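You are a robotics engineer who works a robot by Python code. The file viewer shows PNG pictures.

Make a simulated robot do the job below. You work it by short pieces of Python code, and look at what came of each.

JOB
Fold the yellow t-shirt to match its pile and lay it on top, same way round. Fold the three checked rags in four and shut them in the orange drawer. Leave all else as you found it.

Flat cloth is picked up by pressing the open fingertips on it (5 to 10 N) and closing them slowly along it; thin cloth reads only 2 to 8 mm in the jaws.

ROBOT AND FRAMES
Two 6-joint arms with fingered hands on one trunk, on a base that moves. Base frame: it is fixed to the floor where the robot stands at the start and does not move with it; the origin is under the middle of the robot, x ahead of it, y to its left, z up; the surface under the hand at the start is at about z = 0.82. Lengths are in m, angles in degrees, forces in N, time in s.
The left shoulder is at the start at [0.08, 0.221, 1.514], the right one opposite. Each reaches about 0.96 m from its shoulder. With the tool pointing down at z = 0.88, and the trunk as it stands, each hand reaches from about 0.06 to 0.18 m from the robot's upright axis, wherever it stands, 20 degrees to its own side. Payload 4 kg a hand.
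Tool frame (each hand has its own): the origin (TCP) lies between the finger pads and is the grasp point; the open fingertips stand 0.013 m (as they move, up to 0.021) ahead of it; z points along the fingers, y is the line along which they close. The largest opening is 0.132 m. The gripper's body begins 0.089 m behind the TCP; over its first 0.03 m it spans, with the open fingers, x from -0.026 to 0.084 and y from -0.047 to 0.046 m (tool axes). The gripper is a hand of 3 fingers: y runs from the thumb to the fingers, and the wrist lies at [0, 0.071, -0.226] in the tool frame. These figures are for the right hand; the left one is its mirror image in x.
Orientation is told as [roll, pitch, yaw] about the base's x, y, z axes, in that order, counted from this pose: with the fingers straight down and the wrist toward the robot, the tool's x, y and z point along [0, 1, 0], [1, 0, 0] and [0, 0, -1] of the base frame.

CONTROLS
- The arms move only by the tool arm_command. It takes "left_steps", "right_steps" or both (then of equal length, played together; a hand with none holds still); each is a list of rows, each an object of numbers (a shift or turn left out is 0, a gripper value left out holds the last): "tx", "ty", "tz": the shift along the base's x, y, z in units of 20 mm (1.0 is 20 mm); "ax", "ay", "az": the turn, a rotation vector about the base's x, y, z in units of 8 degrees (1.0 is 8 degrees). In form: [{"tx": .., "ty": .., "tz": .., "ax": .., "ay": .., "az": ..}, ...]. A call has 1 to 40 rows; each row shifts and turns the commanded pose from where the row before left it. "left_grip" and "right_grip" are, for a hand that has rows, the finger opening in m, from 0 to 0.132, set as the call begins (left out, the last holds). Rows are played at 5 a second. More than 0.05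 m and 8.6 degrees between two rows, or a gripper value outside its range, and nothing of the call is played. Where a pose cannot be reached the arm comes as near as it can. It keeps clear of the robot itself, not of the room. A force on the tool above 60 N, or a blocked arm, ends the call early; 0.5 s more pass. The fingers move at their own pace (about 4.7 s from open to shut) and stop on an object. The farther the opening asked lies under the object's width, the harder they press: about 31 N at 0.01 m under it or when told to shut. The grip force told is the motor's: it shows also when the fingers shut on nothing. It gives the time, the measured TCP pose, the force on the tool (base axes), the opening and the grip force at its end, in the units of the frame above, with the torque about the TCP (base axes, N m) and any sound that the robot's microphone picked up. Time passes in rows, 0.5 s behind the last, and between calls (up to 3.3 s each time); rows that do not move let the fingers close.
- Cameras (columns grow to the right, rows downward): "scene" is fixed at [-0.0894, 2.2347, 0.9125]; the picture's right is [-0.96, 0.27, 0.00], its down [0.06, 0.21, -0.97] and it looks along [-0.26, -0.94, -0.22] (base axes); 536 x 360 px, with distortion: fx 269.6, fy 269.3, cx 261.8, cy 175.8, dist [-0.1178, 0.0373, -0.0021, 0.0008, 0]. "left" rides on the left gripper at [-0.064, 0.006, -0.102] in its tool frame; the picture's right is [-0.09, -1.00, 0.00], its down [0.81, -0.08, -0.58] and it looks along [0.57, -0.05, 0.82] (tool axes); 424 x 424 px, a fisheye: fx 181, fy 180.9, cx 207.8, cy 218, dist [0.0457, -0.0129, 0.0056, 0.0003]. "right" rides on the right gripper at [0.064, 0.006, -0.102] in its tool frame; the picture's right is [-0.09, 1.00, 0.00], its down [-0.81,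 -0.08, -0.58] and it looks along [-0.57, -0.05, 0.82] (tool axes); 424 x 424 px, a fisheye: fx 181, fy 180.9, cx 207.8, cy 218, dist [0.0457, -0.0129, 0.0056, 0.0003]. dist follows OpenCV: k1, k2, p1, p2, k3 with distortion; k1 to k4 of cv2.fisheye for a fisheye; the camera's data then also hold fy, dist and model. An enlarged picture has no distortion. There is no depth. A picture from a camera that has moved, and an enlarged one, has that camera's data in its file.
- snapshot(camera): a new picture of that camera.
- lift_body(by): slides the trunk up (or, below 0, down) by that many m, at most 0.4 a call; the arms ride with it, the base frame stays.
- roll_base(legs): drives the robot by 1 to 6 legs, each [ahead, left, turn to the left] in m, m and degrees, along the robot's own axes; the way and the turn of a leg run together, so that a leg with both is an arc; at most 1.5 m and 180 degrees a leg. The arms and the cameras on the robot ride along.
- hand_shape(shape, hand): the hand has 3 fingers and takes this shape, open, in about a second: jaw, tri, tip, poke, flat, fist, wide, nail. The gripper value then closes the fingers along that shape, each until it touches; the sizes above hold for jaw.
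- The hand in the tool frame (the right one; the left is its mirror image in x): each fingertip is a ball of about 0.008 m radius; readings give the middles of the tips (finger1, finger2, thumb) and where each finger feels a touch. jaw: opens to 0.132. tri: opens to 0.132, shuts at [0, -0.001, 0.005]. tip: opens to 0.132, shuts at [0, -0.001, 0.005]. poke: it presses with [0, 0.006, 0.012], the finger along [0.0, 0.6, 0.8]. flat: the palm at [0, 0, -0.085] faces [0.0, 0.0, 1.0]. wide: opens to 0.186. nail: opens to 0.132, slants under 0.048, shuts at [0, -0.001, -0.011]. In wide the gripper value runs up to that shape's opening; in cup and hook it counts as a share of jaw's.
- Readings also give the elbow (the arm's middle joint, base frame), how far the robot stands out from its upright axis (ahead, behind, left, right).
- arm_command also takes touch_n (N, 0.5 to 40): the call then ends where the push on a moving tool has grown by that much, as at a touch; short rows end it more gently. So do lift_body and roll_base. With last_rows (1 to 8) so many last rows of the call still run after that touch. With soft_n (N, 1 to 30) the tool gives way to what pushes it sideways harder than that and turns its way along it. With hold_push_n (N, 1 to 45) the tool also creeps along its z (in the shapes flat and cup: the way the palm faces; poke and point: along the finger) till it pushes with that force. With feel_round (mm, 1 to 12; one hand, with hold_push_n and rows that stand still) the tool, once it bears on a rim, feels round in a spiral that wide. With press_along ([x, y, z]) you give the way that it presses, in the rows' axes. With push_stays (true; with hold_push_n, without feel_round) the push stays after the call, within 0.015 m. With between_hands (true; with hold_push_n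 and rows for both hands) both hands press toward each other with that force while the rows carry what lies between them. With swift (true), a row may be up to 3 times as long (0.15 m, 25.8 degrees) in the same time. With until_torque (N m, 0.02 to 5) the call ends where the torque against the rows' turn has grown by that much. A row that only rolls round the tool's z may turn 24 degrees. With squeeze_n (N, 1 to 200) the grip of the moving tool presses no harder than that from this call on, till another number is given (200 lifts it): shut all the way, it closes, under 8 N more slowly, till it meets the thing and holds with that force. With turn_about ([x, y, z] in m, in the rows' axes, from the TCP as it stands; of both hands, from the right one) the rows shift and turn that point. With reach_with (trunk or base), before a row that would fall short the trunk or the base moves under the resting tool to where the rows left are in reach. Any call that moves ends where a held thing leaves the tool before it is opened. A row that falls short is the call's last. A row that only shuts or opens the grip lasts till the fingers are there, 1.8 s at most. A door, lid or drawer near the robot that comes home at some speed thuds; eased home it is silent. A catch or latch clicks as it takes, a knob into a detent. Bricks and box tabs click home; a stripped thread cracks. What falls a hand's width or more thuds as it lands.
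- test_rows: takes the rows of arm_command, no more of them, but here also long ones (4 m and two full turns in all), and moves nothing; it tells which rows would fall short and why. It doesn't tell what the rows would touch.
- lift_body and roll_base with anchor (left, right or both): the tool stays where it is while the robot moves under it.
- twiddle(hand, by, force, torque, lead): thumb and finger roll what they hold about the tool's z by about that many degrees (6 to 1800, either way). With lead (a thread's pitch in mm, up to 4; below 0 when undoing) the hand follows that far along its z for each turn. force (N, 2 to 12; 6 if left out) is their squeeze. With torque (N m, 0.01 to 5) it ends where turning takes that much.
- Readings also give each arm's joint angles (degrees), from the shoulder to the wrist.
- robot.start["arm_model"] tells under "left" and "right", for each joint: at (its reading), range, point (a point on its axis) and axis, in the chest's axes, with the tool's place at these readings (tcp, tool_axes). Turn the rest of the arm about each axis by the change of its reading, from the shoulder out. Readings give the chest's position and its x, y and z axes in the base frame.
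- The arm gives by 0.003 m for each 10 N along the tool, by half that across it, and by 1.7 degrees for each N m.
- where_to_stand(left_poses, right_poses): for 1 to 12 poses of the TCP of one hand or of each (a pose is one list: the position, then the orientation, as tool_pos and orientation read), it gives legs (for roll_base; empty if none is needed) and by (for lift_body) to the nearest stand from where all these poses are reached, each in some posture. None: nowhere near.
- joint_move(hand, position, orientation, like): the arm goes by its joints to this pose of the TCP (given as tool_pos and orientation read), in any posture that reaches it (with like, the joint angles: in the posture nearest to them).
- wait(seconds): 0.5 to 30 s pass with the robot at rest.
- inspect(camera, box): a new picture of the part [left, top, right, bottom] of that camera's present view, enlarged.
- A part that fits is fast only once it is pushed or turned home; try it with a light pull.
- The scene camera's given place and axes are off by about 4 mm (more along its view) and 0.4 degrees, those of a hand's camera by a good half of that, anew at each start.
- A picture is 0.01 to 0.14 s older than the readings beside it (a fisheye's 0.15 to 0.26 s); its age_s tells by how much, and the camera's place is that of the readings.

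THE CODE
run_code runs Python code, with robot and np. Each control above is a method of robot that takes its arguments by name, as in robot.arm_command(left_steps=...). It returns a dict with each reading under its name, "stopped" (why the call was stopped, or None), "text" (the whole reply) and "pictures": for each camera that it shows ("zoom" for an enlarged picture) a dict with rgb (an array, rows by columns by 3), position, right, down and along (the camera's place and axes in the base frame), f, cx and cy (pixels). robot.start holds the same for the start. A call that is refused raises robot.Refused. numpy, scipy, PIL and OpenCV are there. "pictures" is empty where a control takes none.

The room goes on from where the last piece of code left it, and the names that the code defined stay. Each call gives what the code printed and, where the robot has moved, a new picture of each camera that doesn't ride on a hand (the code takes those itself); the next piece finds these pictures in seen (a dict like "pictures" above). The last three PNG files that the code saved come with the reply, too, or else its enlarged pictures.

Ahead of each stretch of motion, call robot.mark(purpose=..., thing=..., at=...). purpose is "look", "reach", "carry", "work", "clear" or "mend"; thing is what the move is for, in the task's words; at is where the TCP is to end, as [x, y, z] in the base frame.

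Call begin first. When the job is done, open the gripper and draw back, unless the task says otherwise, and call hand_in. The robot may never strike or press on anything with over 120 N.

Request:
begin()

```text
The code runs in /workdir/runs/start0.
clock: 0.0
left_tool_pos: [0.4426, 0.5939, 0.9176]
left_orientation: [-0.1, 0.1, 0.0]
left_force: [0.0, 0.0, 0.0]
left_torque: [0.0, 0.0, 0.0]
left_width: 0.1319
left_gripper_force: 0.0
left_shape: jaw
left_fingertips: [[-0.0118, 0.074, 0.0057], [0.0116, 0.0739, 0.0049], [0.0003, -0.0751, 0.004]]
left_joint angles: [40.8, 32.1, 0.0, 52.3, -27.3, -114.0, -45.4]
left_elbow: [0.255, 0.372, 1.217]
right_tool_pos: [0.5847, -0.0386, 0.9184]
right_orientation: [0.0, 0.2, 0.0]
right_force: [0.0, 0.0, 0.0]
right_torque: [0.0, 0.0, 0.0]
right_width: 0.1319
right_gripper_force: 0.0
right_shape: jaw
right_fingertips: [[0.012, 0.0737, 0.005], [-0.0129, 0.0736, 0.0053], [-0.001, -0.0752, 0.0043]]
right_joint angles: [-17.5, 40.9, 0.0, 36.8, 12.5, -115.8, 19.0]
right_elbow: [0.341, -0.138, 1.256]
trunk travel left (down, up): [-0.767, 0.073]
robot x, y, heading: [-0.0028, 0.0006, -0.1]
stands out: [0.72, 0.29, 0.65, 0.31]
chest position: [0.0046, 0.0023, 1.5142]
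chest axes: [[1.0, 0.0, -0.0031], [0.0, 1.0, -0.0015], [0.0031, 0.0015, 1.0]]
at 0 s; pictures: scene
```

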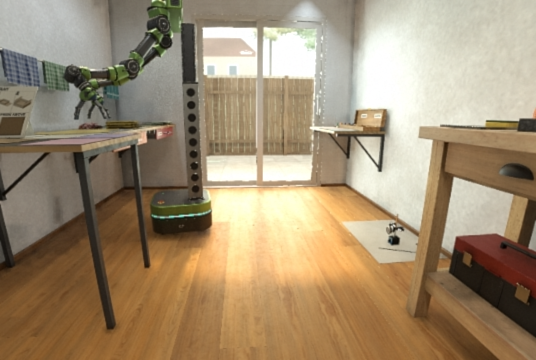

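```python
from PIL import Image
import json
print(robot.start.keys())
def save(p,name,scale=1):
    im=Image.fromarray(np.asarray(p['rgb']).astype('uint8'))
    if scale!=1: im=im.resize((int(im.width*scale),int(im.height*scale)),Image.LANCZOS)
    im.save(name)
L=robot.snapshot(camera='left'); R=robot.snapshot(camera='right')
print(L['text'])
print({k:v for k,v in L['pictures']['left'].items() if k!='rgb'})
print({k:v for k,v in R['pictures']['right'].items() if k!='rgb'})
save(L['pictures']['left'],'l.png',2);save(R['pictures']['right'],'r.png',2)
z=robot.inspect(camera='scene',box=[0,30,200,180])
save(z['pictures']['zoom'],'z.png')
print({k:v for k,v in z['pictures']['zoom'].items() if k!='rgb'},z['pictures']['zoom']['rgb'].shape)
print(robot.start['arm_model'])
```

```text
dict_keys(['stopped', 'text', 'clock', 'left_tool_pos', 'left_orientation', 'left_force', 'left_torque', 'left_width', 'left_gripper_force', 'left_shape', 'left_fingertips', 'left_joint angles', 'left_elbow', 'right_tool_pos', 'right_orientation', 'right_force', 'right_torque', 'right_width', 'right_gripper_force', 'right_shape', 'right_fingertips', 'right_joint angles', 'right_elbow', 'trunk travel left (down, up)', 'robot x, y, heading', 'stands out', 'chest position', 'chest axes', 'pictures', 'arm_model'])
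taken
{'position': array([0.4479, 0.53  , 1.0197]), 'right': array([-0.9958, -0.0912,  0.0021]), 'down': array([-0.0734,  0.8154,  0.5743]), 'along': array([-0.0541,  0.5718, -0.8187]), 'f': 181.0, 'cx': 207.8, 'cy': 218.0, 'fy': 180.9, 'dist': array([ 0.0457, -0.0129,  0.0056,  0.0003]), 'model': 'fisheye', 'age_s': 0.249}
{'position': array([0.59  , 0.0241, 1.0199]), 'right': array([ 0.9956, -0.0942, -0.0037]), 'down': array([-0.0749, -0.8141,  0.5759]), 'along': array([-0.0573, -0.573 , -0.8176]), 'f': 181.0, 'cx': 207.8, 'cy': 218.0, 'fy': 180.9, 'dist': array([ 0.0457, -0.0129,  0.0056,  0.0003]), 'model': 'fisheye', 'age_s': 0.244}
{'position': array([-0.0894,  2.2347,  0.9125]), 'right': array([-0.9641,  0.2654,  0.    ]), 'down': array([ 0.0591,  0.2148, -0.9749]), 'along': array([-0.2587, -0.9399, -0.2227]), 'f': 583.6, 'cx': 647.7, 'cy': 345.8, 'age_s': 0.09} (357, 536, 3)
{'left': {'at': [40.83, 32.13, 0.0, 52.25, -27.35, -114.05, -45.43], 'range': [[-107.0, 107.0], [-66.0, 124.0], [0.0, 0.0], [2.0, 147.0], [-164.0, 164.0], [-115.0, 115.0], [-172.0, 172.0]], 'point': [[0.075, 0.2184, 0.1043], [0.0754, 0.2185, 0.0007], [0.1209, 0.2578, -0.0944], [0.2515, 0.3704, -0.2959], [0.3313, 0.4393, -0.344], [0.5065, 0.5906, -0.366], [0.4617, 0.5907, -0.4198]], 'axis': [[-0.0031, -0.0015, 1.0], [0.6538, -0.7567, 0.0009], [0.0, 0.0, 0.0], [0.6538, -0.7567, 0.0009], [-0.7533, -0.6508, 0.0945], [0.5481, -0.7008, -0.4566], [0.6388, -0.0016, 0.7694]], 'slides': [False, False, False, False, False, False, False], 'tcp': [0.4369, 0.5911, -0.592], 'tool_axes': [[0.0, 1.0, 0.0021], [1.0, 0.0, 0.0052], [0.0052, 0.0021, -1.0]]}, 'right': {'at': [-17.51, 40.89, 0.0, 36.84, 12.46, -115.82, 19.04], 'range': [[-107.0, 107.0], [-66.0, 124.0], [0.0, 0.0], [2.0, 147.0], [-164.0, 164.0], [-115.0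, 115.0], [-172.0, 172.0]], 'point': [[0.075, -0.2233, 0.1036], [0.0754, -0.2231, 0.0], [0.1459, -0.2008, -0.0848], [0.3376, -0.1403, -0.2577], [0.4321, -0.1104, -0.3177], [0.649, -0.042, -0.3664], [0.6042, -0.0418, -0.4201]], 'axis': [[0.0031, 0.0015, -1.0], [0.3008, -0.9537, -0.0005], [0.0, 0.0, 0.0], [0.3008, -0.9537, -0.0005], [0.9325, 0.2943, -0.2093], [0.2507, -0.9447, -0.2114], [-0.6401, 0.0021, -0.7683]], 'slides': [False, False, False, False, False, False, False], 'tcp': [0.579, -0.0414, -0.5922], 'tool_axes': [[0.0, 1.0, 0.0027], [1.0, 0.0, 0.0034], [0.0034, 0.0027, -1.0]]}}
at 0 s; pictures: l.png, r.png, z.png
```

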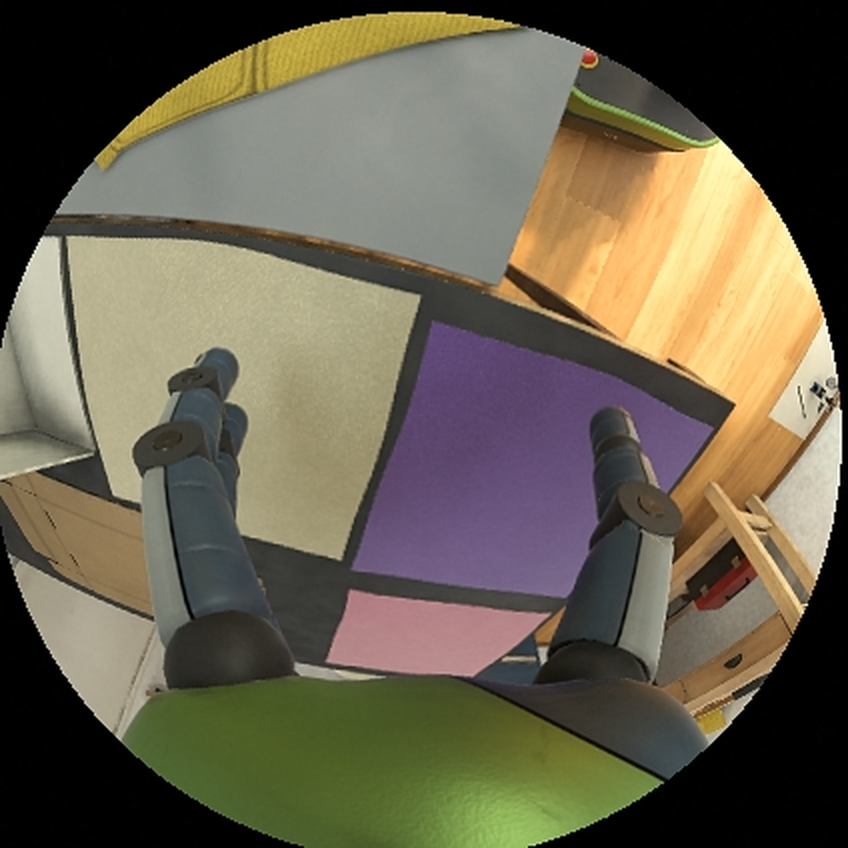

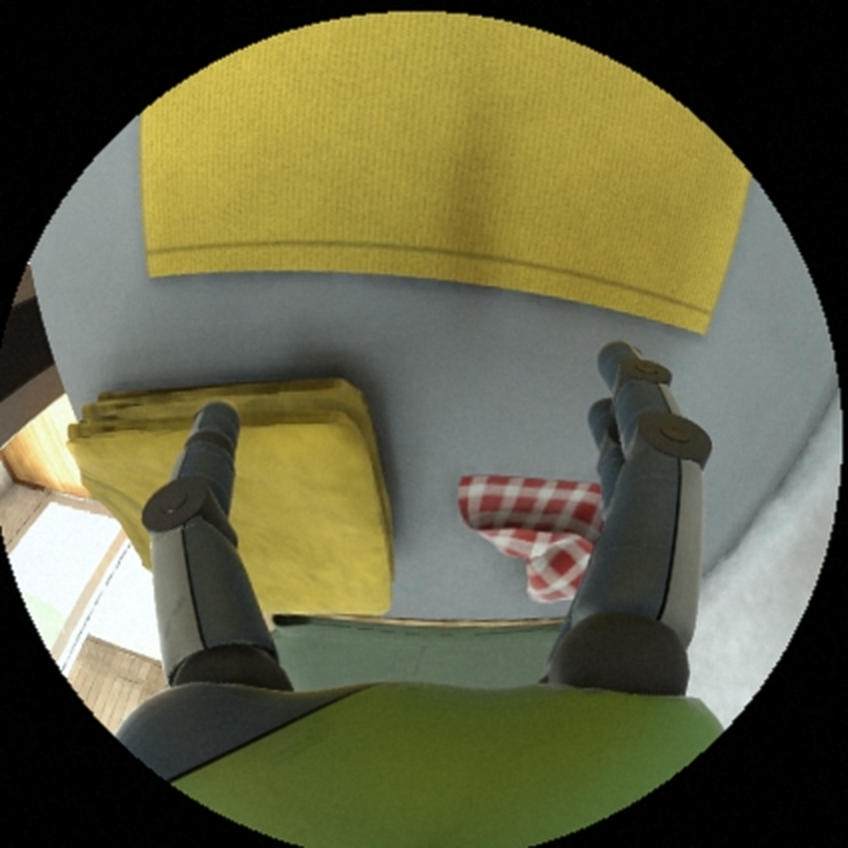

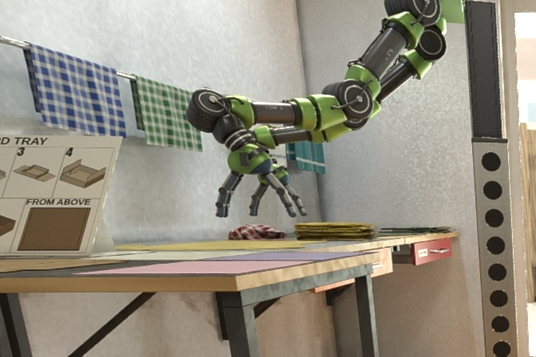

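```python
def zoom(cam,box,name,scale=2):
    z=robot.inspect(camera=cam,box=box)['pictures']['zoom']
    save(z,name,scale); return z
z1=zoom('scene',[95,105,185,165],'z1.png')
z2=zoom('scene',[0,35,110,110],'z2.png')
z3=zoom('scene',[0,80,180,260],'z3.png')
```

```text
at 0 s; pictures: z1.png, z2.png, z3.png
```

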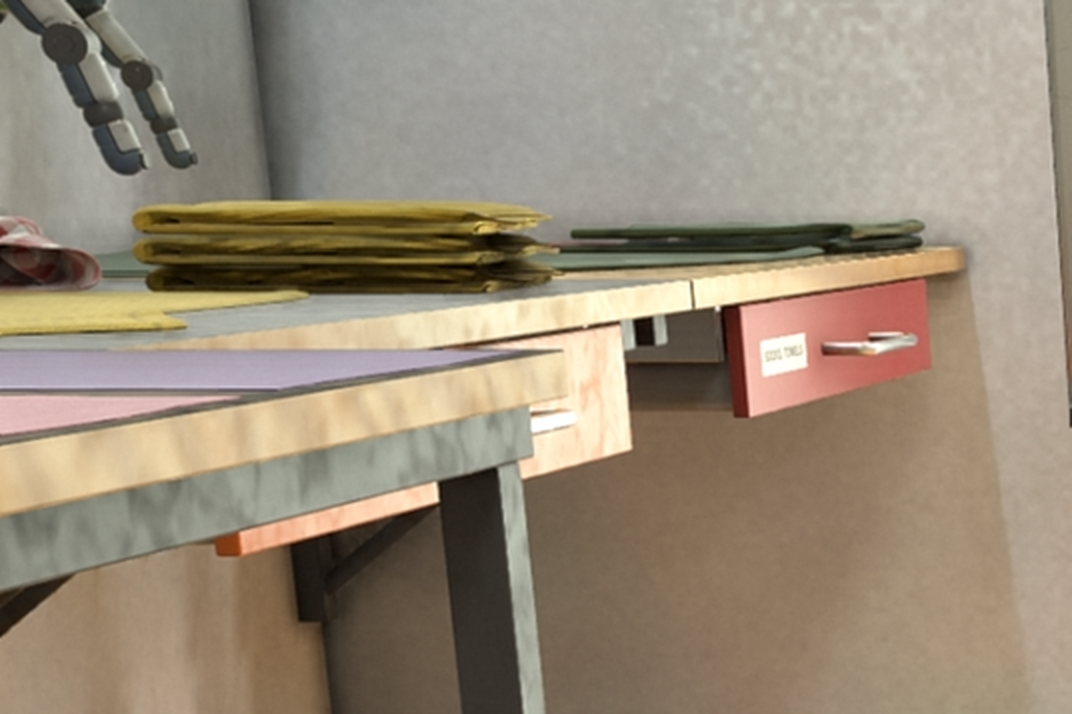

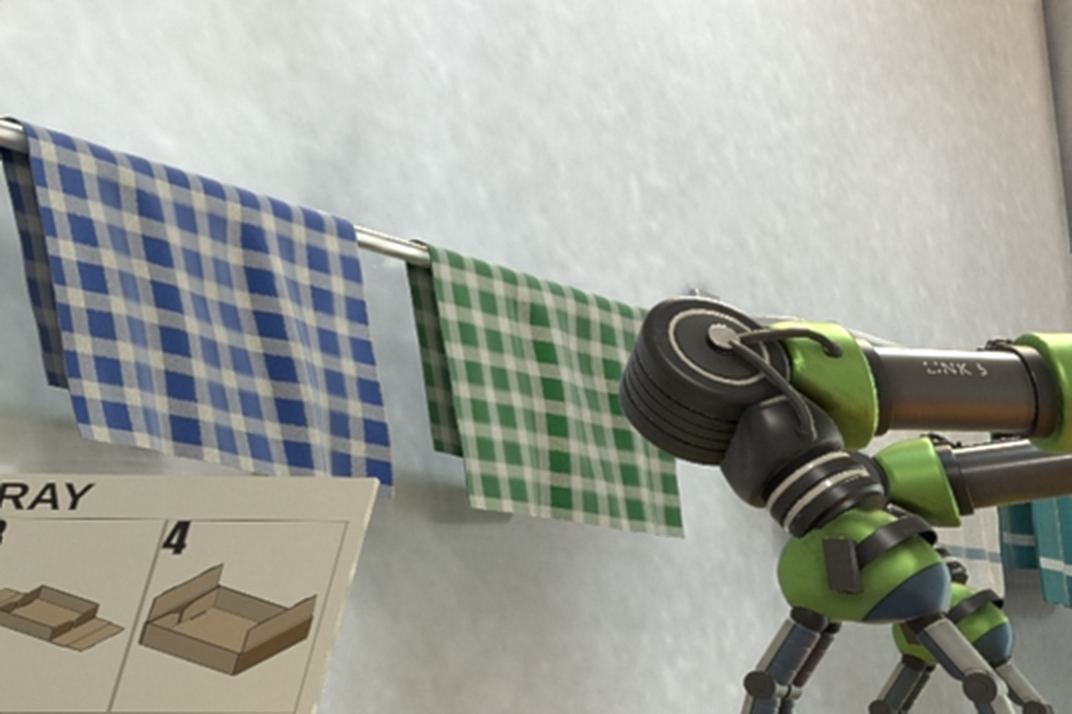

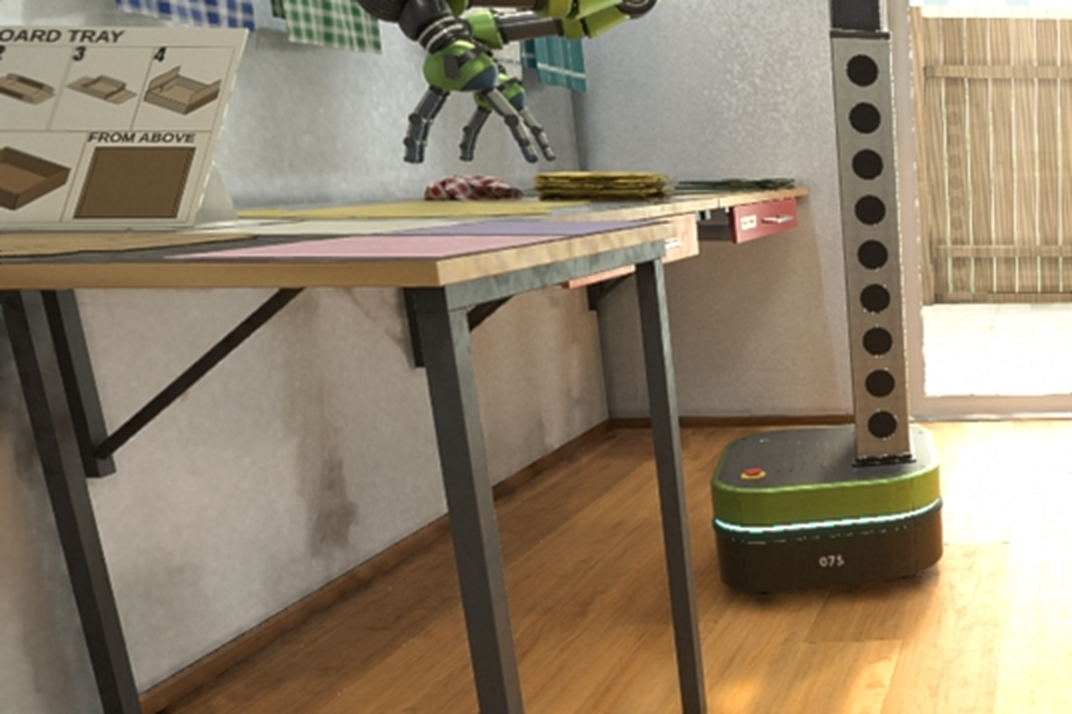

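```python
import cv2
from scipy.spatial.transform import Rotation as Rot
from PIL import ImageDraw
def project(p,P):
    P=np.asarray(P,float); d=P-np.asarray(p['position'])
    x=d@np.asarray(p['right']);y=d@np.asarray(p['down']);z=d@np.asarray(p['along'])
    f=p['f'];fy=p.get('fy',f)
    if p.get('model')=='fisheye':
        r=np.hypot(x,y);th=np.arctan2(r,z);k=p['dist']
        td=th*(1+k[0]*th**2+k[1]*th**4+k[2]*th**6+k[3]*th**8)
        s=td/np.maximum(r,1e-9)
        return np.stack([p['cx']+f*x*s,p['cy']+fy*y*s],-1),th
    a=x/z;b=y/z
    if 'dist' in p and p['dist'] is not None:
        k1,k2,p1,p2,k3=p['dist'];r2=a*a+b*b;c=1+k1*r2+k2*r2**2+k3*r2**3
        a,b=a*c+2*p1*a*b+p2*(r2+2*a*a),b*c+p1*(r2+2*b*b)+2*p2*a*b
    return np.stack([p['cx']+f*a,p['cy']+fy*b],-1),np.arctan2(np.hypot(x,y),z)
def ray(p,u,v):
    f=p['f'];fy=p.get('fy',f)
    a=(u-p['cx'])/f;b=(v-p['cy'])/fy
    if p.get('model')=='fisheye':
        td=np.hypot(a,b);th=td;k=p['dist']
        for i in range(30): th=td/(1+k[0]*th**2+k[1]*th**4+k[2]*th**6+k[3]*th**8)
        d=np.array([np.sin(th)*a/max(td,1e-9),np.sin(th)*b/max(td,1e-9),np.cos(th)])
    else:
        if 'dist' in p and p['dist'] is not None:
            K=np.array([[f,0,p['cx']],[0,fy,p['cy']],[0,0,1]])
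            a,b=cv2.undistortPoints(np.array([[[u,v]]],float),K,np.array(p['dist']))[0,0]
        d=np.array([a,b,1.]);d/=np.linalg.norm(d)
    return d[0]*np.asarray(p['right'])+d[1]*np.asarray(p['down'])+d[2]*np.asarray(p['along'])
def hit(p,u,v,val=0.82,ax=2):
    d=ray(p,u,v);o=np.asarray(p['position']);return o+d*(val-o[ax])/d[ax]
def tri(obs):
    A=np.zeros((3,3));b=np.zeros(3)
    for p,u,v in obs:
        d=ray(p,u,v);M=np.eye(3)-np.outer(d,d);A+=M;b+=M@np.asarray(p['position'])
    X=np.linalg.solve(A,b)
    return X,[float(np.linalg.norm(np.cross(X-p['position'],ray(p,u,v)))) for p,u,v in obs]
def ortho(p,name,xr=(0.2,1.1),yr=(-0.7,0.7),z=0.82,res=0.00125,grid=0.05,maxth=1.12,ret=False):
    # picture: up = +x, left = +y
    xs=np.arange(xr[1],xr[0],-res);ys=np.arange(yr[1],yr[0],-res)
    X,Y=np.meshgrid(xs,ys,indexing='ij');P=np.stack([X,Y,np.full_like(X,z)],-1)
    uv,th=project(p,P)
    im=cv2.remap(np.asarray(p['rgb']).astype('uint8'),uv[...,0].astype('float32'),uv[...,1].astype('float32'),cv2.INTER_CUBIC)
    im[th>maxth]=0
    raw=im.copy()
    I=Image.fromarray(im).convert('RGBA');O=Image.new('RGBA',I.size,(0,0,0,0));D=ImageDraw.Draw(O)
    if grid:
        for k in range(int(np.ceil(xr[0]/grid)),int(np.floor(xr[1]/grid))+1):
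            x=k*grid;r=(xr[1]-x)/res;D.line([(0,r),(I.width,r)],fill=(0,255,255,110 if k%2==0 else 50));D.text((2,r+1),'%.2f'%x,fill=(255,255,255,255))
        for k in range(int(np.ceil(yr[0]/grid)),int(np.floor(yr[1]/grid))+1):
            y=k*grid;c=(yr[1]-y)/res;D.line([(c,0),(c,I.height)],fill=(0,255,255,110 if k%2==0 else 50));D.text((c+2,2+(10 if k%2 else 0)),'%.2f'%y,fill=(255,255,255,255))
    if name: Image.alpha_composite(I,O).convert('RGB').save(name)
    if ret: return raw
def snap(c): return robot.snapshot(camera=c)['pictures'][c]
L0=L['pictures']['left'];R0=R['pictures']['right']
ortho(L0,'ol.png',yr=(0.2,1.3),xr=(0.1,1.1));ortho(R0,'or.png',yr=(-0.8,0.4),xr=(0.1,1.1))
print(robot.start['pictures']['scene'].keys())
```

```text
dict_keys(['position', 'right', 'down', 'along', 'f', 'cx', 'cy', 'fy', 'dist', 'model', 'age_s', 'rgb'])
at 0 s; pictures: ol.png, or.png
```

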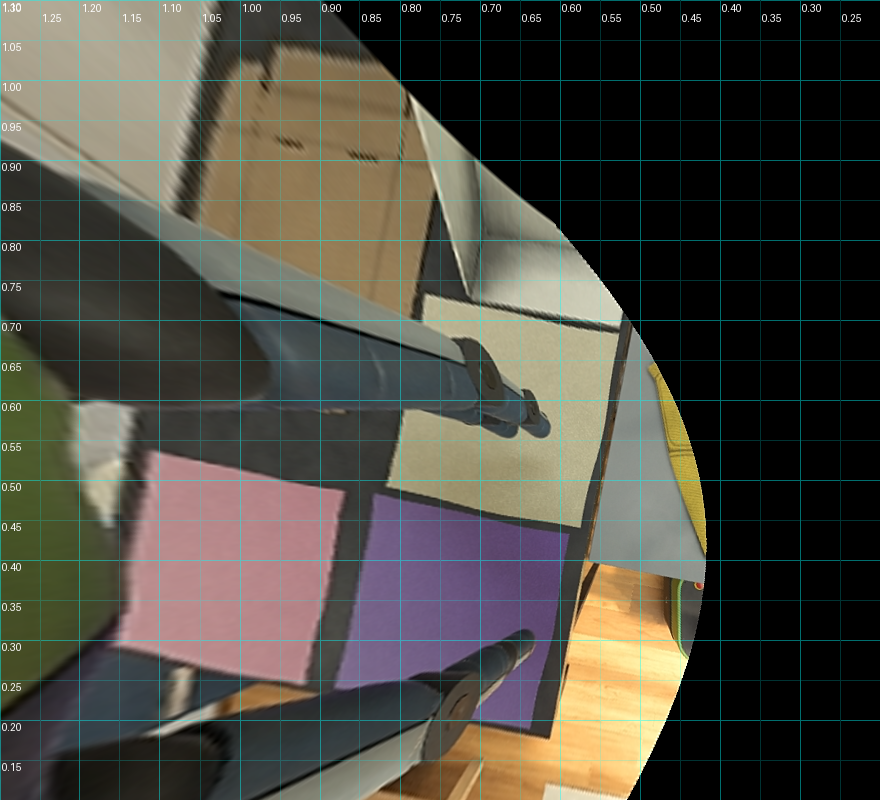

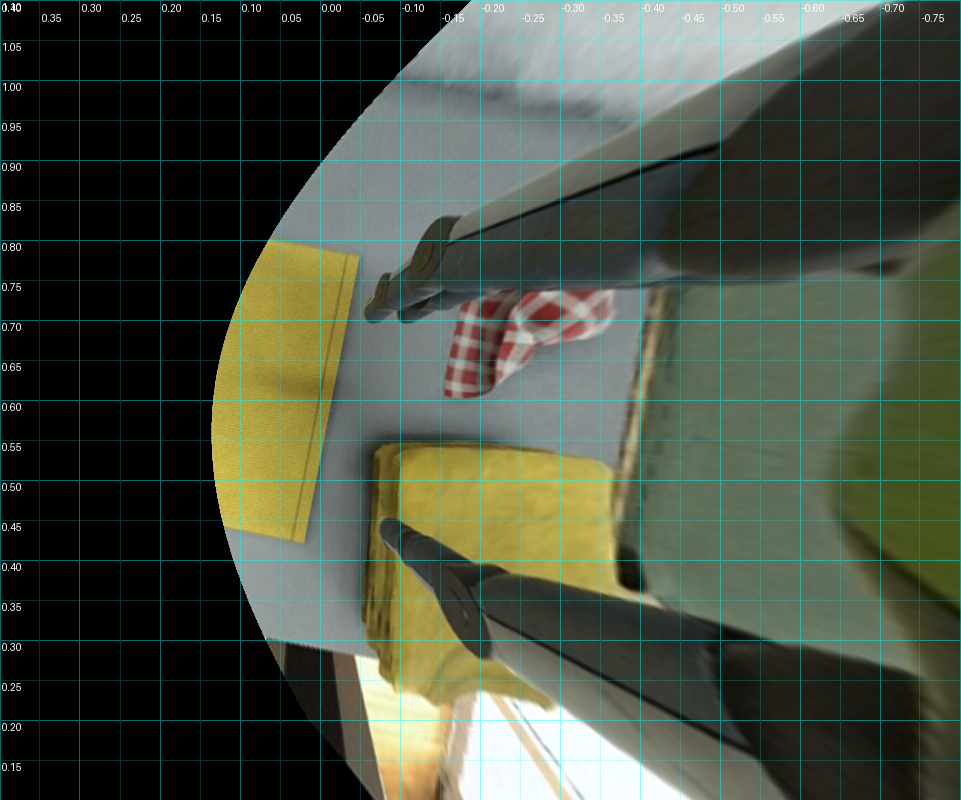

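```python
from scipy.optimize import least_squares
AM=robot.start['arm_model']
R0m=np.array([[0,1,0],[1,0,0],[0,0,-1.]]).T
def Rof(o): return Rot.from_euler('xyz',o,degrees=True).as_matrix()@R0m
def oof(Rm): return Rot.from_matrix(Rm@R0m.T).as_euler('xyz',degrees=True)
def _rot(a,t):
    K=np.array([[0,-a[2],a[1]],[a[2],0,-a[0]],[-a[1],a[0],0]]);return np.eye(3)+np.sin(t)*K+(1-np.cos(t))*K@K
JI=[0,1,3,4,5,6]
def fk(h,q,pts=False):
    m=AM[h];Rm=np.eye(3);t=np.zeros(3);P=[];A=[]
    for i in JI:
        a=np.array(m['axis'][i]);a=a/np.linalg.norm(a);p=np.array(m['point'][i])
        P.append(Rm@p+t);A.append(Rm@a)
        Ri=_rot(a,np.radians(q[i]-m['at'][i]));t=Rm@(p-Ri@p)+t;Rm=Rm@Ri
    T=np.array(m['tool_axes']).T;u,s,vt=np.linalg.svd(T);T=u@vt
    if pts: return Rm@np.array(m['tcp'])+t,Rm@T,np.array(P),np.array(A)
    return Rm@np.array(m['tcp'])+t,Rm@T
ST=dict(robot.start)
def chest(st=None):
    st=st or ST
    return np.array(st['chest position']),np.array(st['chest axes']).T
def ik(h,pos,Rm,q0,ch=None,lim=False):
    c,C=ch if ch is not None else chest()
    p=C.T@(np.array(pos)-c);Rt=C.T@Rm
    q=np.array(q0,float)
    for it in range(60):
        a,b,P,A=fk(h,q,True)
        e=np.r_[p-a,0.3*Rot.from_matrix(Rt@b.T).as_rotvec()]
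        if np.linalg.norm(e)<2e-4: break
        J=np.vstack([np.cross(A,a-P).T,0.3*A.T])
        dq=J.T@np.linalg.solve(J@J.T+1e-4*np.eye(6),e)
        n=np.abs(dq).max()
        if n>0.3: dq*=0.3/n
        q[JI]+=np.degrees(dq)
    rg=np.array(AM[h]['range']);marg=np.minimum(q-rg[:,0],rg[:,1]-q)[JI].min()
    return q,np.linalg.norm(e),marg
np.set_printoptions(precision=3,suppress=True,linewidth=160)
for h in ['left','right']:
    q=ST[h+'_joint angles']
    print(h,ik(h,ST[h+'_tool_pos'],Rof(ST[h+'_orientation']),q))
    for pos in ([0.45,0.3,0.83],[0.6,0.2,0.83],[0.8,0.2,0.83],[0.8,0.45,0.83],[0.45,-0.1,0.83],[0.6,0.2,1.15]):
        out=[]
        for sg in (1,-1):
            qq=np.array(q)
            for yaw in range(0,181,15):
                qq,e,mg=ik(h,pos,Rof([0,0,sg*yaw]),qq)
                if yaw%45==0: out.append((sg*yaw,int(mg) if e<1e-3 else 'X'))
        print(pos,sorted(out,key=lambda t:t[0]))
```

```text
left (array([  40.726,   33.196,    0.   ,   50.008,  -27.15 , -113.275,  -44.861]), np.float64(0.0001859548818498815), np.float64(1.7248083831349135))
[0.45, 0.3, 0.83] [(-180, -29), (-135, 43), (-90, 31), (-45, 7), (0, -3), (0, -3), (45, 0), (90, 17), (135, 45), (180, 13)]
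[0.6, 0.2, 0.83] [(-180, -3), (-135, 57), (-90, 33), (-45, 'X'), (0, 'X'), (0, 'X'), (45, 'X'), (90, -20), (135, -38), (180, -43)]
[0.8, 0.2, 0.83] [(-180, 'X'), (-135, 'X'), (-90, 'X'), (-45, 'X'), (0, 'X'), (0, 'X'), (45, 'X'), (90, 'X'), (135, 'X'), (180, 'X')]
[0.8, 0.45, 0.83] [(-180, 'X'), (-135, 'X'), (-90, 'X'), (-45, 'X'), (0, 'X'), (0, 'X'), (45, 'X'), (90, 'X'), (135, 'X'), (180, 'X')]
[0.45, -0.1, 0.83] [(-180, -46), (-135, -32), (-90, -12), (-45, 'X'), (0, 16), (0, 16), (45, 29), (90, 54), (135, 0), (180, -68)]
[0.6, 0.2, 1.15] [(-180, -6), (-135, 13), (-90, -6), (-45, -30), (0, -42), (0, -42), (45, -27), (90, -4), (135, 15), (180, -9)]
right (array([ -17.552,   42.678,    0.   ,   33.141,   12.319, -114.166,   18.685]), np.float64(2.0788951828073155e-05), np.float64(0.8339256993472759))
[0.45, 0.3, 0.83] [(-180, 'X'), (-135, 'X'), (-90, 'X'), (-45, 'X'), (0, 'X'), (0, 'X'), (45, 'X'), (90, 'X'), (135, 'X'), (180, 'X')]
[0.6, 0.2, 0.83] [(-180, 'X'), (-135, 'X'), (-90, 'X'), (-45, 'X'), (0, 'X'), (0, 'X'), (45, 'X'), (90, 'X'), (135, 'X'), (180, 'X')]
[0.8, 0.2, 0.83] [(-180, 'X'), (-135, 'X'), (-90, 'X'), (-45, 'X'), (0, 'X'), (0, 'X'), (45, 'X'), (90, 'X'), (135, 'X'), (180, 'X')]
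[0.8, 0.45, 0.83] [(-180, 'X'), (-135, 'X'), (-90, 'X'), (-45, 'X'), (0, 'X'), (0, 'X'), (45, 'X'), (90, 'X'), (135, 'X'), (180, 'X')]
[0.45, -0.1, 0.83] [(-180, -38), (-135, 35), (-90, 35), (-45, 11), (0, -2), (0, -2), (45, 0), (90, 15), (135, 41), (180, 22)]
[0.6, 0.2, 1.15] [(-180, -91), (-135, -53), (-90, -44), (-45, -21), (0, 'X'), (0, 'X'), (45, 'X'), (90, 'X'), (135, -29), (180, -47)]
at 0 s; pictures: none, as the robot has not moved
```

```python
from scipy.spatial.transform import Slerp
def upd(r):
    global ST
    for k,v in r.items():
        if k not in('pictures','text'): ST[k]=v
    return r
def cur(h): return np.array(ST[h+'_tool_pos'],float),Rof(ST[h+'_orientation'])
def Rz(a): return Rot.from_euler('z',a,degrees=True).as_matrix()
def Rax(ax,a): ax=np.array(ax,float);return Rot.from_rotvec(ax/np.linalg.norm(ax)*np.radians(a)).as_matrix()
def ori(yaw,tilt=0,head=0):
    # yaw about z, then fingers leaned by tilt toward the heading head (deg from +x)
    ax=Rz(head)@np.array([0,-1.,0])
    return Rax(ax,tilt)@Rz(yaw)@R0m
def seg(p0,Ra,p1,Rb,n,ease=False):
    rv=Rot.from_matrix(Rb@Ra.T).as_rotvec();out=[]
    for i in range(1,n+1):
        s=i/n
        if ease: s=0.5*s+0.5*(0.5-0.5*np.cos(np.pi*s))
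        out.append((np.array(p0)+(np.array(p1)-np.array(p0))*s,Rot.from_rotvec(rv*s).as_matrix()@Ra))
    return out
def nseg(p0,Ra,p1,Rb,v=0.035,w=7.):
    return max(1,int(np.ceil(max(np.linalg.norm(np.array(p1)-np.array(p0))/v,np.degrees(Rot.from_matrix(Rb@Ra.T).magnitude())/w))))
def torows(start,poses):
    p,Rm=start;out=[]
    for q,Q in poses:
        d=(np.array(q)-p)/0.02;a=np.degrees(Rot.from_matrix(Q@Rm.T).as_rotvec())/8
        out.append(dict(tx=float(d[0]),ty=float(d[1]),tz=float(d[2]),ax=float(a[0]),ay=float(a[1]),az=float(a[2])));p,Rm=np.array(q),Q
    return out
def plan(wps,v=0.035,w=7.,starts=None):
    # wps: {hand:[(pos,R),...]} of equal length
    hs=list(wps);st={h:(starts[h] if starts else cur(h)) for h in hs};P={h:[] for h in hs}
    for k in range(len(wps[hs[0]])):
        n=max(nseg(*st[h],*wps[h][k],v=v,w=w) for h in hs)
        for h in hs: P[h]+=seg(*st[h],*wps[h][k],n);st[h]=wps[h][k]
    return P
def check(P,ch=None,q0=None,verbose=True):
    res={}
    for h in P:
        q=np.array(q0[h] if q0 else ST[h+'_joint angles'],float);ms=[];ez=[]
        for p,Q in P[h]:
            q,e,mg=ik(h,p,Q,q,ch);ms.append(int(mg) if e<1e-3 else -999)
            c,C=ch if ch is not None else chest()
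            ez.append((C@fk(h,q,True)[2][2]+c))
        res[h]=q
        if verbose: print(h,'n',len(ms),'min margin',min(ms),'at',int(np.argmin(ms)),'end q',q.round(0),'elbow end',ez[-1],'elbow zmin %.2f'%min(e[2] for e in ez))
    return res
def test(P):
    r=robot.test_rows(**{h+'_steps':torows(cur(h),P[h]) for h in P});print(r['text'])
def brief(r,hs=('left','right')):
    print('t',r.get('clock'),'stopped:',r.get('stopped'))
    for h in hs:
        if h+'_tool_pos' in r: print(' ',h,r[h+'_tool_pos'],r[h+'_orientation'],'F',r[h+'_force'],'w',r[h+'_width'],'g',r[h+'_gripper_force'],'q',r[h+'_joint angles'])
    for l in r['text'].split('\n'):
        if any(s in l.lower() for s in('sound','touch','short','mean','heard','note')): print('  |',l)
def go(P,show=True,**kw):
    r=upd(robot.arm_command(**{h+'_steps':torows(cur(h),P[h]) for h in P},**kw))
    if show: brief(r,list(P))
    return r
P=plan({'left':[(np.array([0.50,0.48,1.02]),ori(35,22)),(np.array([0.55,0.30,1.14]),ori(79,38,-11))],
        'right':[(np.array([0.55,-0.10,1.02]),ori(-40,22)),(np.array([0.48,-0.20,1.14]),ori(-101,38,-11))]})
check(P);test(P)
```

```text
left n 16 min margin -18 at 7 end q [  27.    8.    0.  118.   59. -112.   69.] elbow end [0.16  0.261 1.148] elbow zmin 1.15
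right n 16 min margin -6 at 1 end q [  5. -12.   0. 140.  36. -87.  93.] elbow end [ 0.037 -0.217  1.14 ] elbow zmin 1.14
left hand would fall short: row 1, 2, 3, 4, 5, 6, 7, 8, 9, 10, 11, 12, 13, 14, 15, 16 (row 1: joint 5 at its end (1 is at the shoulder); short by 0.016 m and 4.0 degrees; another posture of the arm reaches the last pose; with reach_with the robot looks for a place from which the rows are in reach)
right hand would fall short: row 1, 2, 3, 4, 5, 6, 7, 8, 9, 10, 11, 12, 13, 14, 15, 16 (row 1: joint 5 at its end (1 is at the shoulder); short by 0.018 m and 6.0 degrees; another posture of the arm reaches the last pose; with reach_with the robot looks for a place from which the rows are in reach)
left fingertips at the last pose, as now bent (base frame): [[0.575, 0.369, 1.144], [0.557, 0.373, 1.13], [0.537, 0.225, 1.138]]
right fingertips at the last pose, as now bent (base frame): [[0.476, -0.276, 1.144], [0.457, -0.273, 1.13], [0.495, -0.128, 1.138]]
at 0 s; pictures: scene
```

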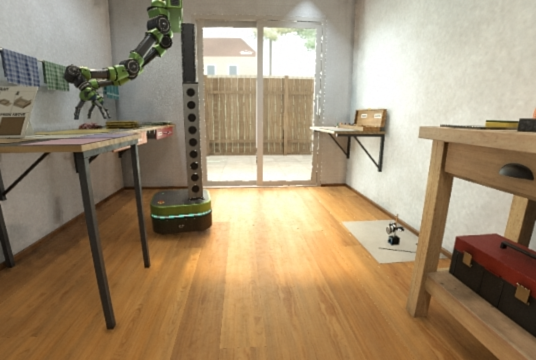

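```python
P=plan({'left':[(np.array([0.49,0.53,0.97]),ori(15,32)),(np.array([0.57,0.30,1.13]),ori(79,46,-11))],
        'right':[(np.array([0.60,-0.07,0.97]),ori(-15,25)),(np.array([0.50,-0.20,1.13]),ori(-101,42,-11))]})
check(P);test(P)
```

```text
left n 19 min margin -9 at 10 end q [  28.    6.    0.  115.   61. -104.   59.] elbow end [0.146 0.255 1.145] elbow zmin 1.14
right n 19 min margin -2 at 1 end q [  4. -13.   0. 136.  36. -80.  89.] elbow end [ 0.033 -0.217  1.14 ] elbow zmin 1.14
left hand would fall short: row 2, 3, 4, 7, 8, 9, 10, 11, 12, 13, 14, 15, 16, 17, 18, 19 (row 2: joint 5 at its end (1 is at the shoulder); short by 0.017 m and 6.0 degrees; another posture of the arm reaches the last pose; with reach_with the robot looks for a place from which the rows are in reach)
right hand would fall short: row 1, 2, 3, 4, 5, 6, 7, 8, 9, 10, 11, 12, 13, 14, 15, 16, 17, 18, 19 (row 1: joint 5 at its end (1 is at the shoulder); short by 0.01 m and 4.0 degrees; another posture of the arm reaches the last pose; with reach_with the robot looks for a place from which the rows are in reach)
left fingertips at the last pose, as now bent (base frame): [[0.595, 0.369, 1.136], [0.579, 0.372, 1.119], [0.558, 0.225, 1.128]]
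right fingertips at the last pose, as now bent (base frame): [[0.496, -0.276, 1.136], [0.478, -0.273, 1.12], [0.515, -0.128, 1.128]]
at 0 s; pictures: scene
```

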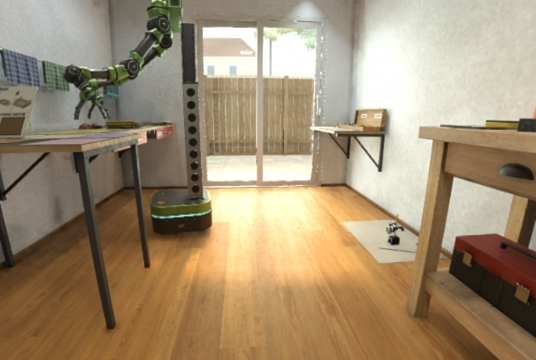

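```python
def fkw(h,q,ch=None):
    c,C=ch if ch is not None else chest();a,b=fk(h,q);return C@a+c,C@b
def jplan(tg,v=0.04,w=7.5,qg=None,nmin=1):
    # tg {hand:(pos,R)}: rows along a straight line in joint space
    Q={}
    for h in tg:
        q0=np.array(ST[h+'_joint angles'],float);q0,_,_=ik(h,*cur(h),q0)
        if qg and h in qg: q1=qg[h]
        else:
            q1=q0
            for p,Rm in seg(*cur(h),*tg[h],12): q1,e,mg=ik(h,p,Rm,q1)
        q1,e,mg=ik(h,*tg[h],q1);assert e<1e-3,(h,e);Q[h]=(q0,q1)
    for n in range(nmin,80):
        P={h:[fkw(h,Q[h][0]+(Q[h][1]-Q[h][0])*i/n) for i in range(1,n+1)] for h in tg};ok=True
        for h in tg:
            P[h][-1]=(np.array(tg[h][0],float),tg[h][1])
            for r in torows(cur(h),P[h]):
                if np.linalg.norm([r['tx'],r['ty'],r['tz']])*0.02>v or np.linalg.norm([r['ax'],r['ay'],r['az']])*8>w: ok=False
        if ok: return P
P=jplan({'left':(np.array([0.58,0.30,1.12]),ori(79,50,-11)),'right':(np.array([0.50,-0.20,1.13]),ori(-101,42,-11))})
check(P);test(P)
for h in P: print(np.array([p for p,_ in P[h]])[::2])
```

```text
left n 16 min margin 2 at 0 end q [  28.    4.    0.  113.   62. -100.   54.] elbow end [0.139 0.252 1.143] elbow zmin 1.14
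right n 16 min margin 2 at 0 end q [  4. -13.   0. 136.  36. -80.  89.] elbow end [ 0.033 -0.217  1.14 ] elbow zmin 1.14
every row is in reach
left fingertips at the last pose, as now bent (base frame): [[0.604, 0.369, 1.127], [0.589, 0.372, 1.109], [0.568, 0.225, 1.119]]
right fingertips at the last pose, as now bent (base frame): [[0.496, -0.276, 1.136], [0.479, -0.273, 1.12], [0.515, -0.128, 1.128]]
[[0.465 0.584 0.917]
 [0.508 0.562 0.923]
 [0.543 0.535 0.939]
 [0.571 0.504 0.962]
 [0.59  0.467 0.991]
 [0.6   0.425 1.023]
 [0.6   0.378 1.06 ]
 [0.589 0.327 1.099]]
[[ 0.597 -0.049  0.914]
 [ 0.614 -0.072  0.913]
 [ 0.622 -0.097  0.923]
 [ 0.62  -0.122  0.943]
 [ 0.608 -0.146  0.971]
 [ 0.586 -0.168  1.007]
 [ 0.557 -0.185  1.051]
 [ 0.52  -0.196  1.102]]
at 0 s; pictures: scene
```

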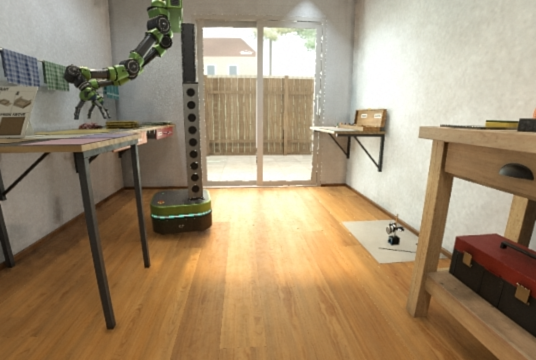

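```python
def tips(h,p,Rm,w=0.132):
    a=w/2+0.008
    return np.array([p+Rm@np.array(t) for t in([0.012,a,0.005],[-0.012,a,0.005],[0,-a,0.004])])
for p,Q in P['right'][:9]: print(tips('right',p,Q)[[0,2]].ravel())
# pile's top from the scene zoom
print(hit(z1,360/2,203/2,-0.08,1),hit(z1,360/2,291/2,-0.08,1),hit(z1,135/2,215/2,-0.08,1),hit(z1,550/2,215/2,-0.08,1))
```

```text
[ 0.672 -0.044  0.914  0.524 -0.042  0.905]
[ 0.682 -0.063  0.918  0.536 -0.045  0.898]
[ 0.688 -0.082  0.924  0.546 -0.05   0.894]
[ 0.691 -0.102  0.932  0.555 -0.055  0.894]
[ 0.69  -0.123  0.942  0.563 -0.06   0.897]
[ 0.686 -0.143  0.954  0.569 -0.067  0.903]
[ 0.678 -0.163  0.967  0.573 -0.073  0.913]
[ 0.667 -0.182  0.981  0.575 -0.08   0.925]
[ 0.653 -0.2    0.997  0.575 -0.087  0.941]
[ 0.402 -0.08   0.876] [ 0.408 -0.08   0.815] [ 0.543 -0.08   0.868] [ 0.281 -0.08   0.867]
at 0 s; pictures: none, as the robot has not moved
```

```python
robot.mark(purpose='look',thing='yellow t-shirt and its pile',at=[0.58,0.30,1.12])
r=go(P)
L1=snap('left');R1=snap('right');save(L1,'l.png',2);save(R1,'r.png',2)
print(r['text'])
```

```text
t 4.7 stopped: None
  left [0.5783, 0.299, 1.1211] [-49.7, 0.1, 78.9] F [-0.5, 0.1, 0.5] w 0.1319 g 0.1 q [27.9, 4.2, 0.0, 113.4, 62.1, -100.6, 54.4]
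  right [0.497, -0.2013, 1.1314] [41.9, 0.1, -100.9] F [1.2, 0.6, 0.5] w 0.1319 g 0.0 q [5.0, -13.5, 0.0, 137.3, 36.5, -80.6, 88.6]
clock: 4.7
left_tool_pos: [0.5783, 0.299, 1.1211]
left_orientation: [-49.7, 0.1, 78.9]
left_force: [-0.5, 0.1, 0.5]
left_torque: [0.02, -0.03, -0.01]
left_width: 0.1319
left_gripper_force: 0.1
left_shape: jaw
left_fingertips: [[-0.0118, 0.074, 0.0057], [0.0116, 0.0739, 0.0049], [0.0003, -0.0751, 0.004]]
left_joint angles: [27.9, 4.2, 0.0, 113.4, 62.1, -100.6, 54.4]
left_elbow: [0.138, 0.2511, 1.143]
right_tool_pos: [0.497, -0.2013, 1.1314]
right_orientation: [41.9, 0.1, -100.9]
right_force: [1.2, 0.6, 0.5]
right_torque: [-0.08, 0.19, -0.05]
right_width: 0.1319
right_gripper_force: 0.0
right_shape: jaw
right_fingertips: [[0.012, 0.0737, 0.005], [-0.0129, 0.0736, 0.0053], [-0.001, -0.0752, 0.0043]]
right_joint angles: [5.0, -13.5, 0.0, 137.3, 36.5, -80.6, 88.6]
right_elbow: [0.029, -0.216, 1.141]
left joints allow a turn about the tool's z of: [30.0, -110.0]
right joints allow a turn about the tool's z of: [60.0, -50.0]
trunk travel left (down, up): [-0.767, 0.073]
robot x, y, heading: [-0.0028, 0.0006, -0.1]
stands out: [0.62, 0.29, 0.46, 0.3]
chest position: [0.0024, 0.0006, 1.5142]
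chest axes: [[1.0, 0.0, -0.0016], [0.0, 1.0, -0.0004], [0.0016, 0.0004, 1.0]]
at 5 s; pictures: scene, l.png, r.png
```

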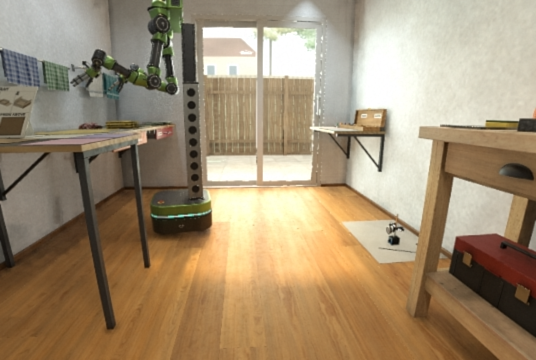

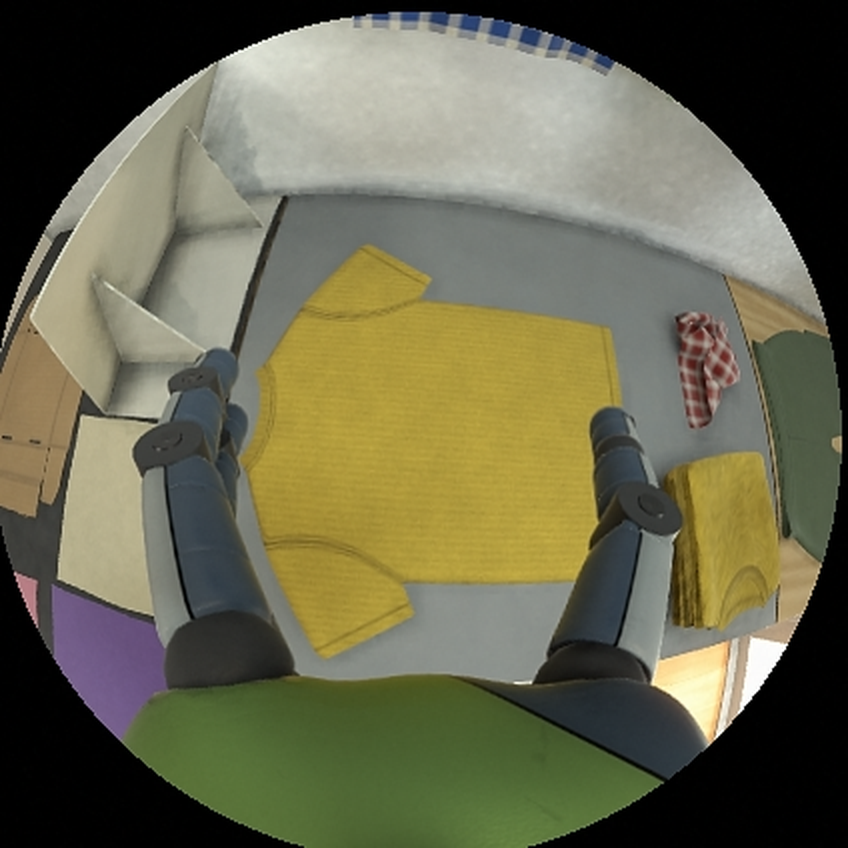

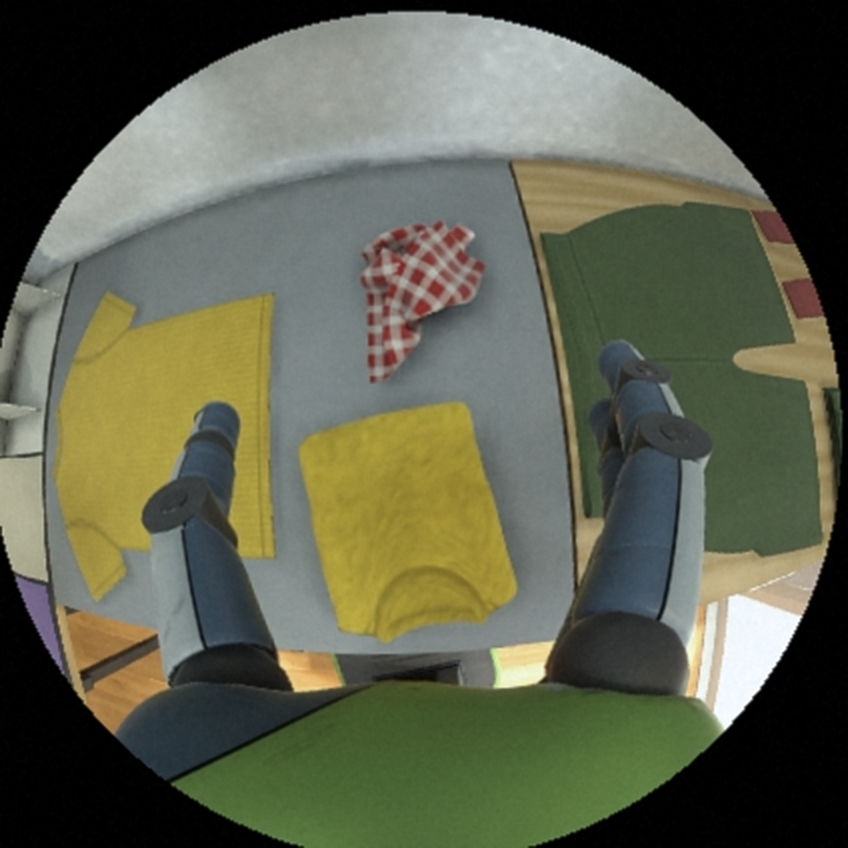

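```python
ortho(L1,'ol.png',yr=(-0.15,0.7),xr=(0.25,1.15),res=0.001,z=0.82)
zp=zoom('right',[135,185,275,335],'zp.png',2)
ortho(zp,'op.png',yr=(-0.4,0.05),xr=(0.2,0.65),res=0.0005,z=0.872)
print(zp['rgb'].shape)
```

```text
(424, 424, 3)
at 5 s; pictures: ol.png, zp.png, op.png
```

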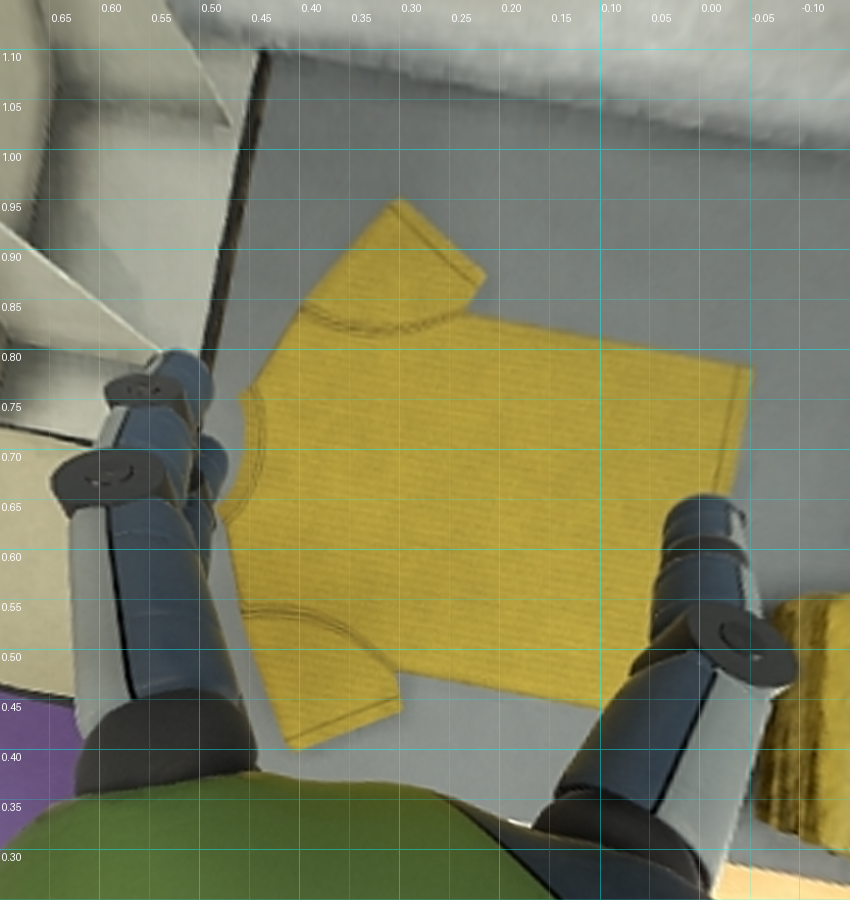

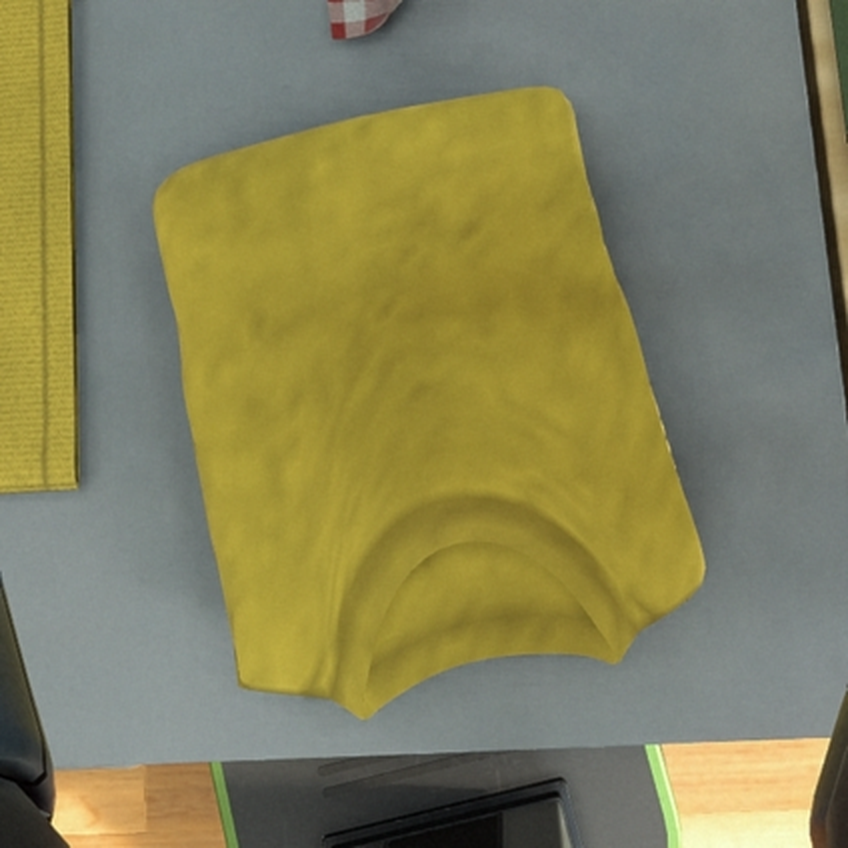

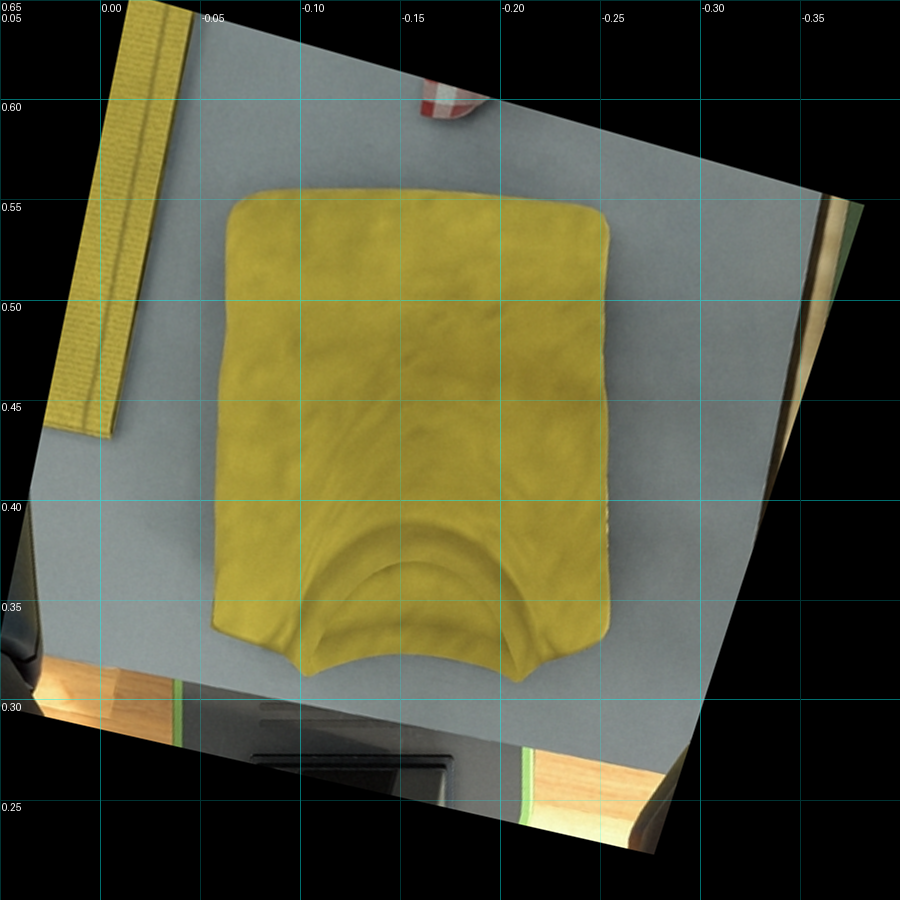

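```python
zr=zoom('right',[170,100,260,200],'zr.png',2)
zs=zoom('left',[105,110,325,335],'zs.png',2)
z4=zoom('scene',[40,50,130,110],'z4.png',2)
```

```text
at 5 s; pictures: zr.png, zs.png, z4.png
```

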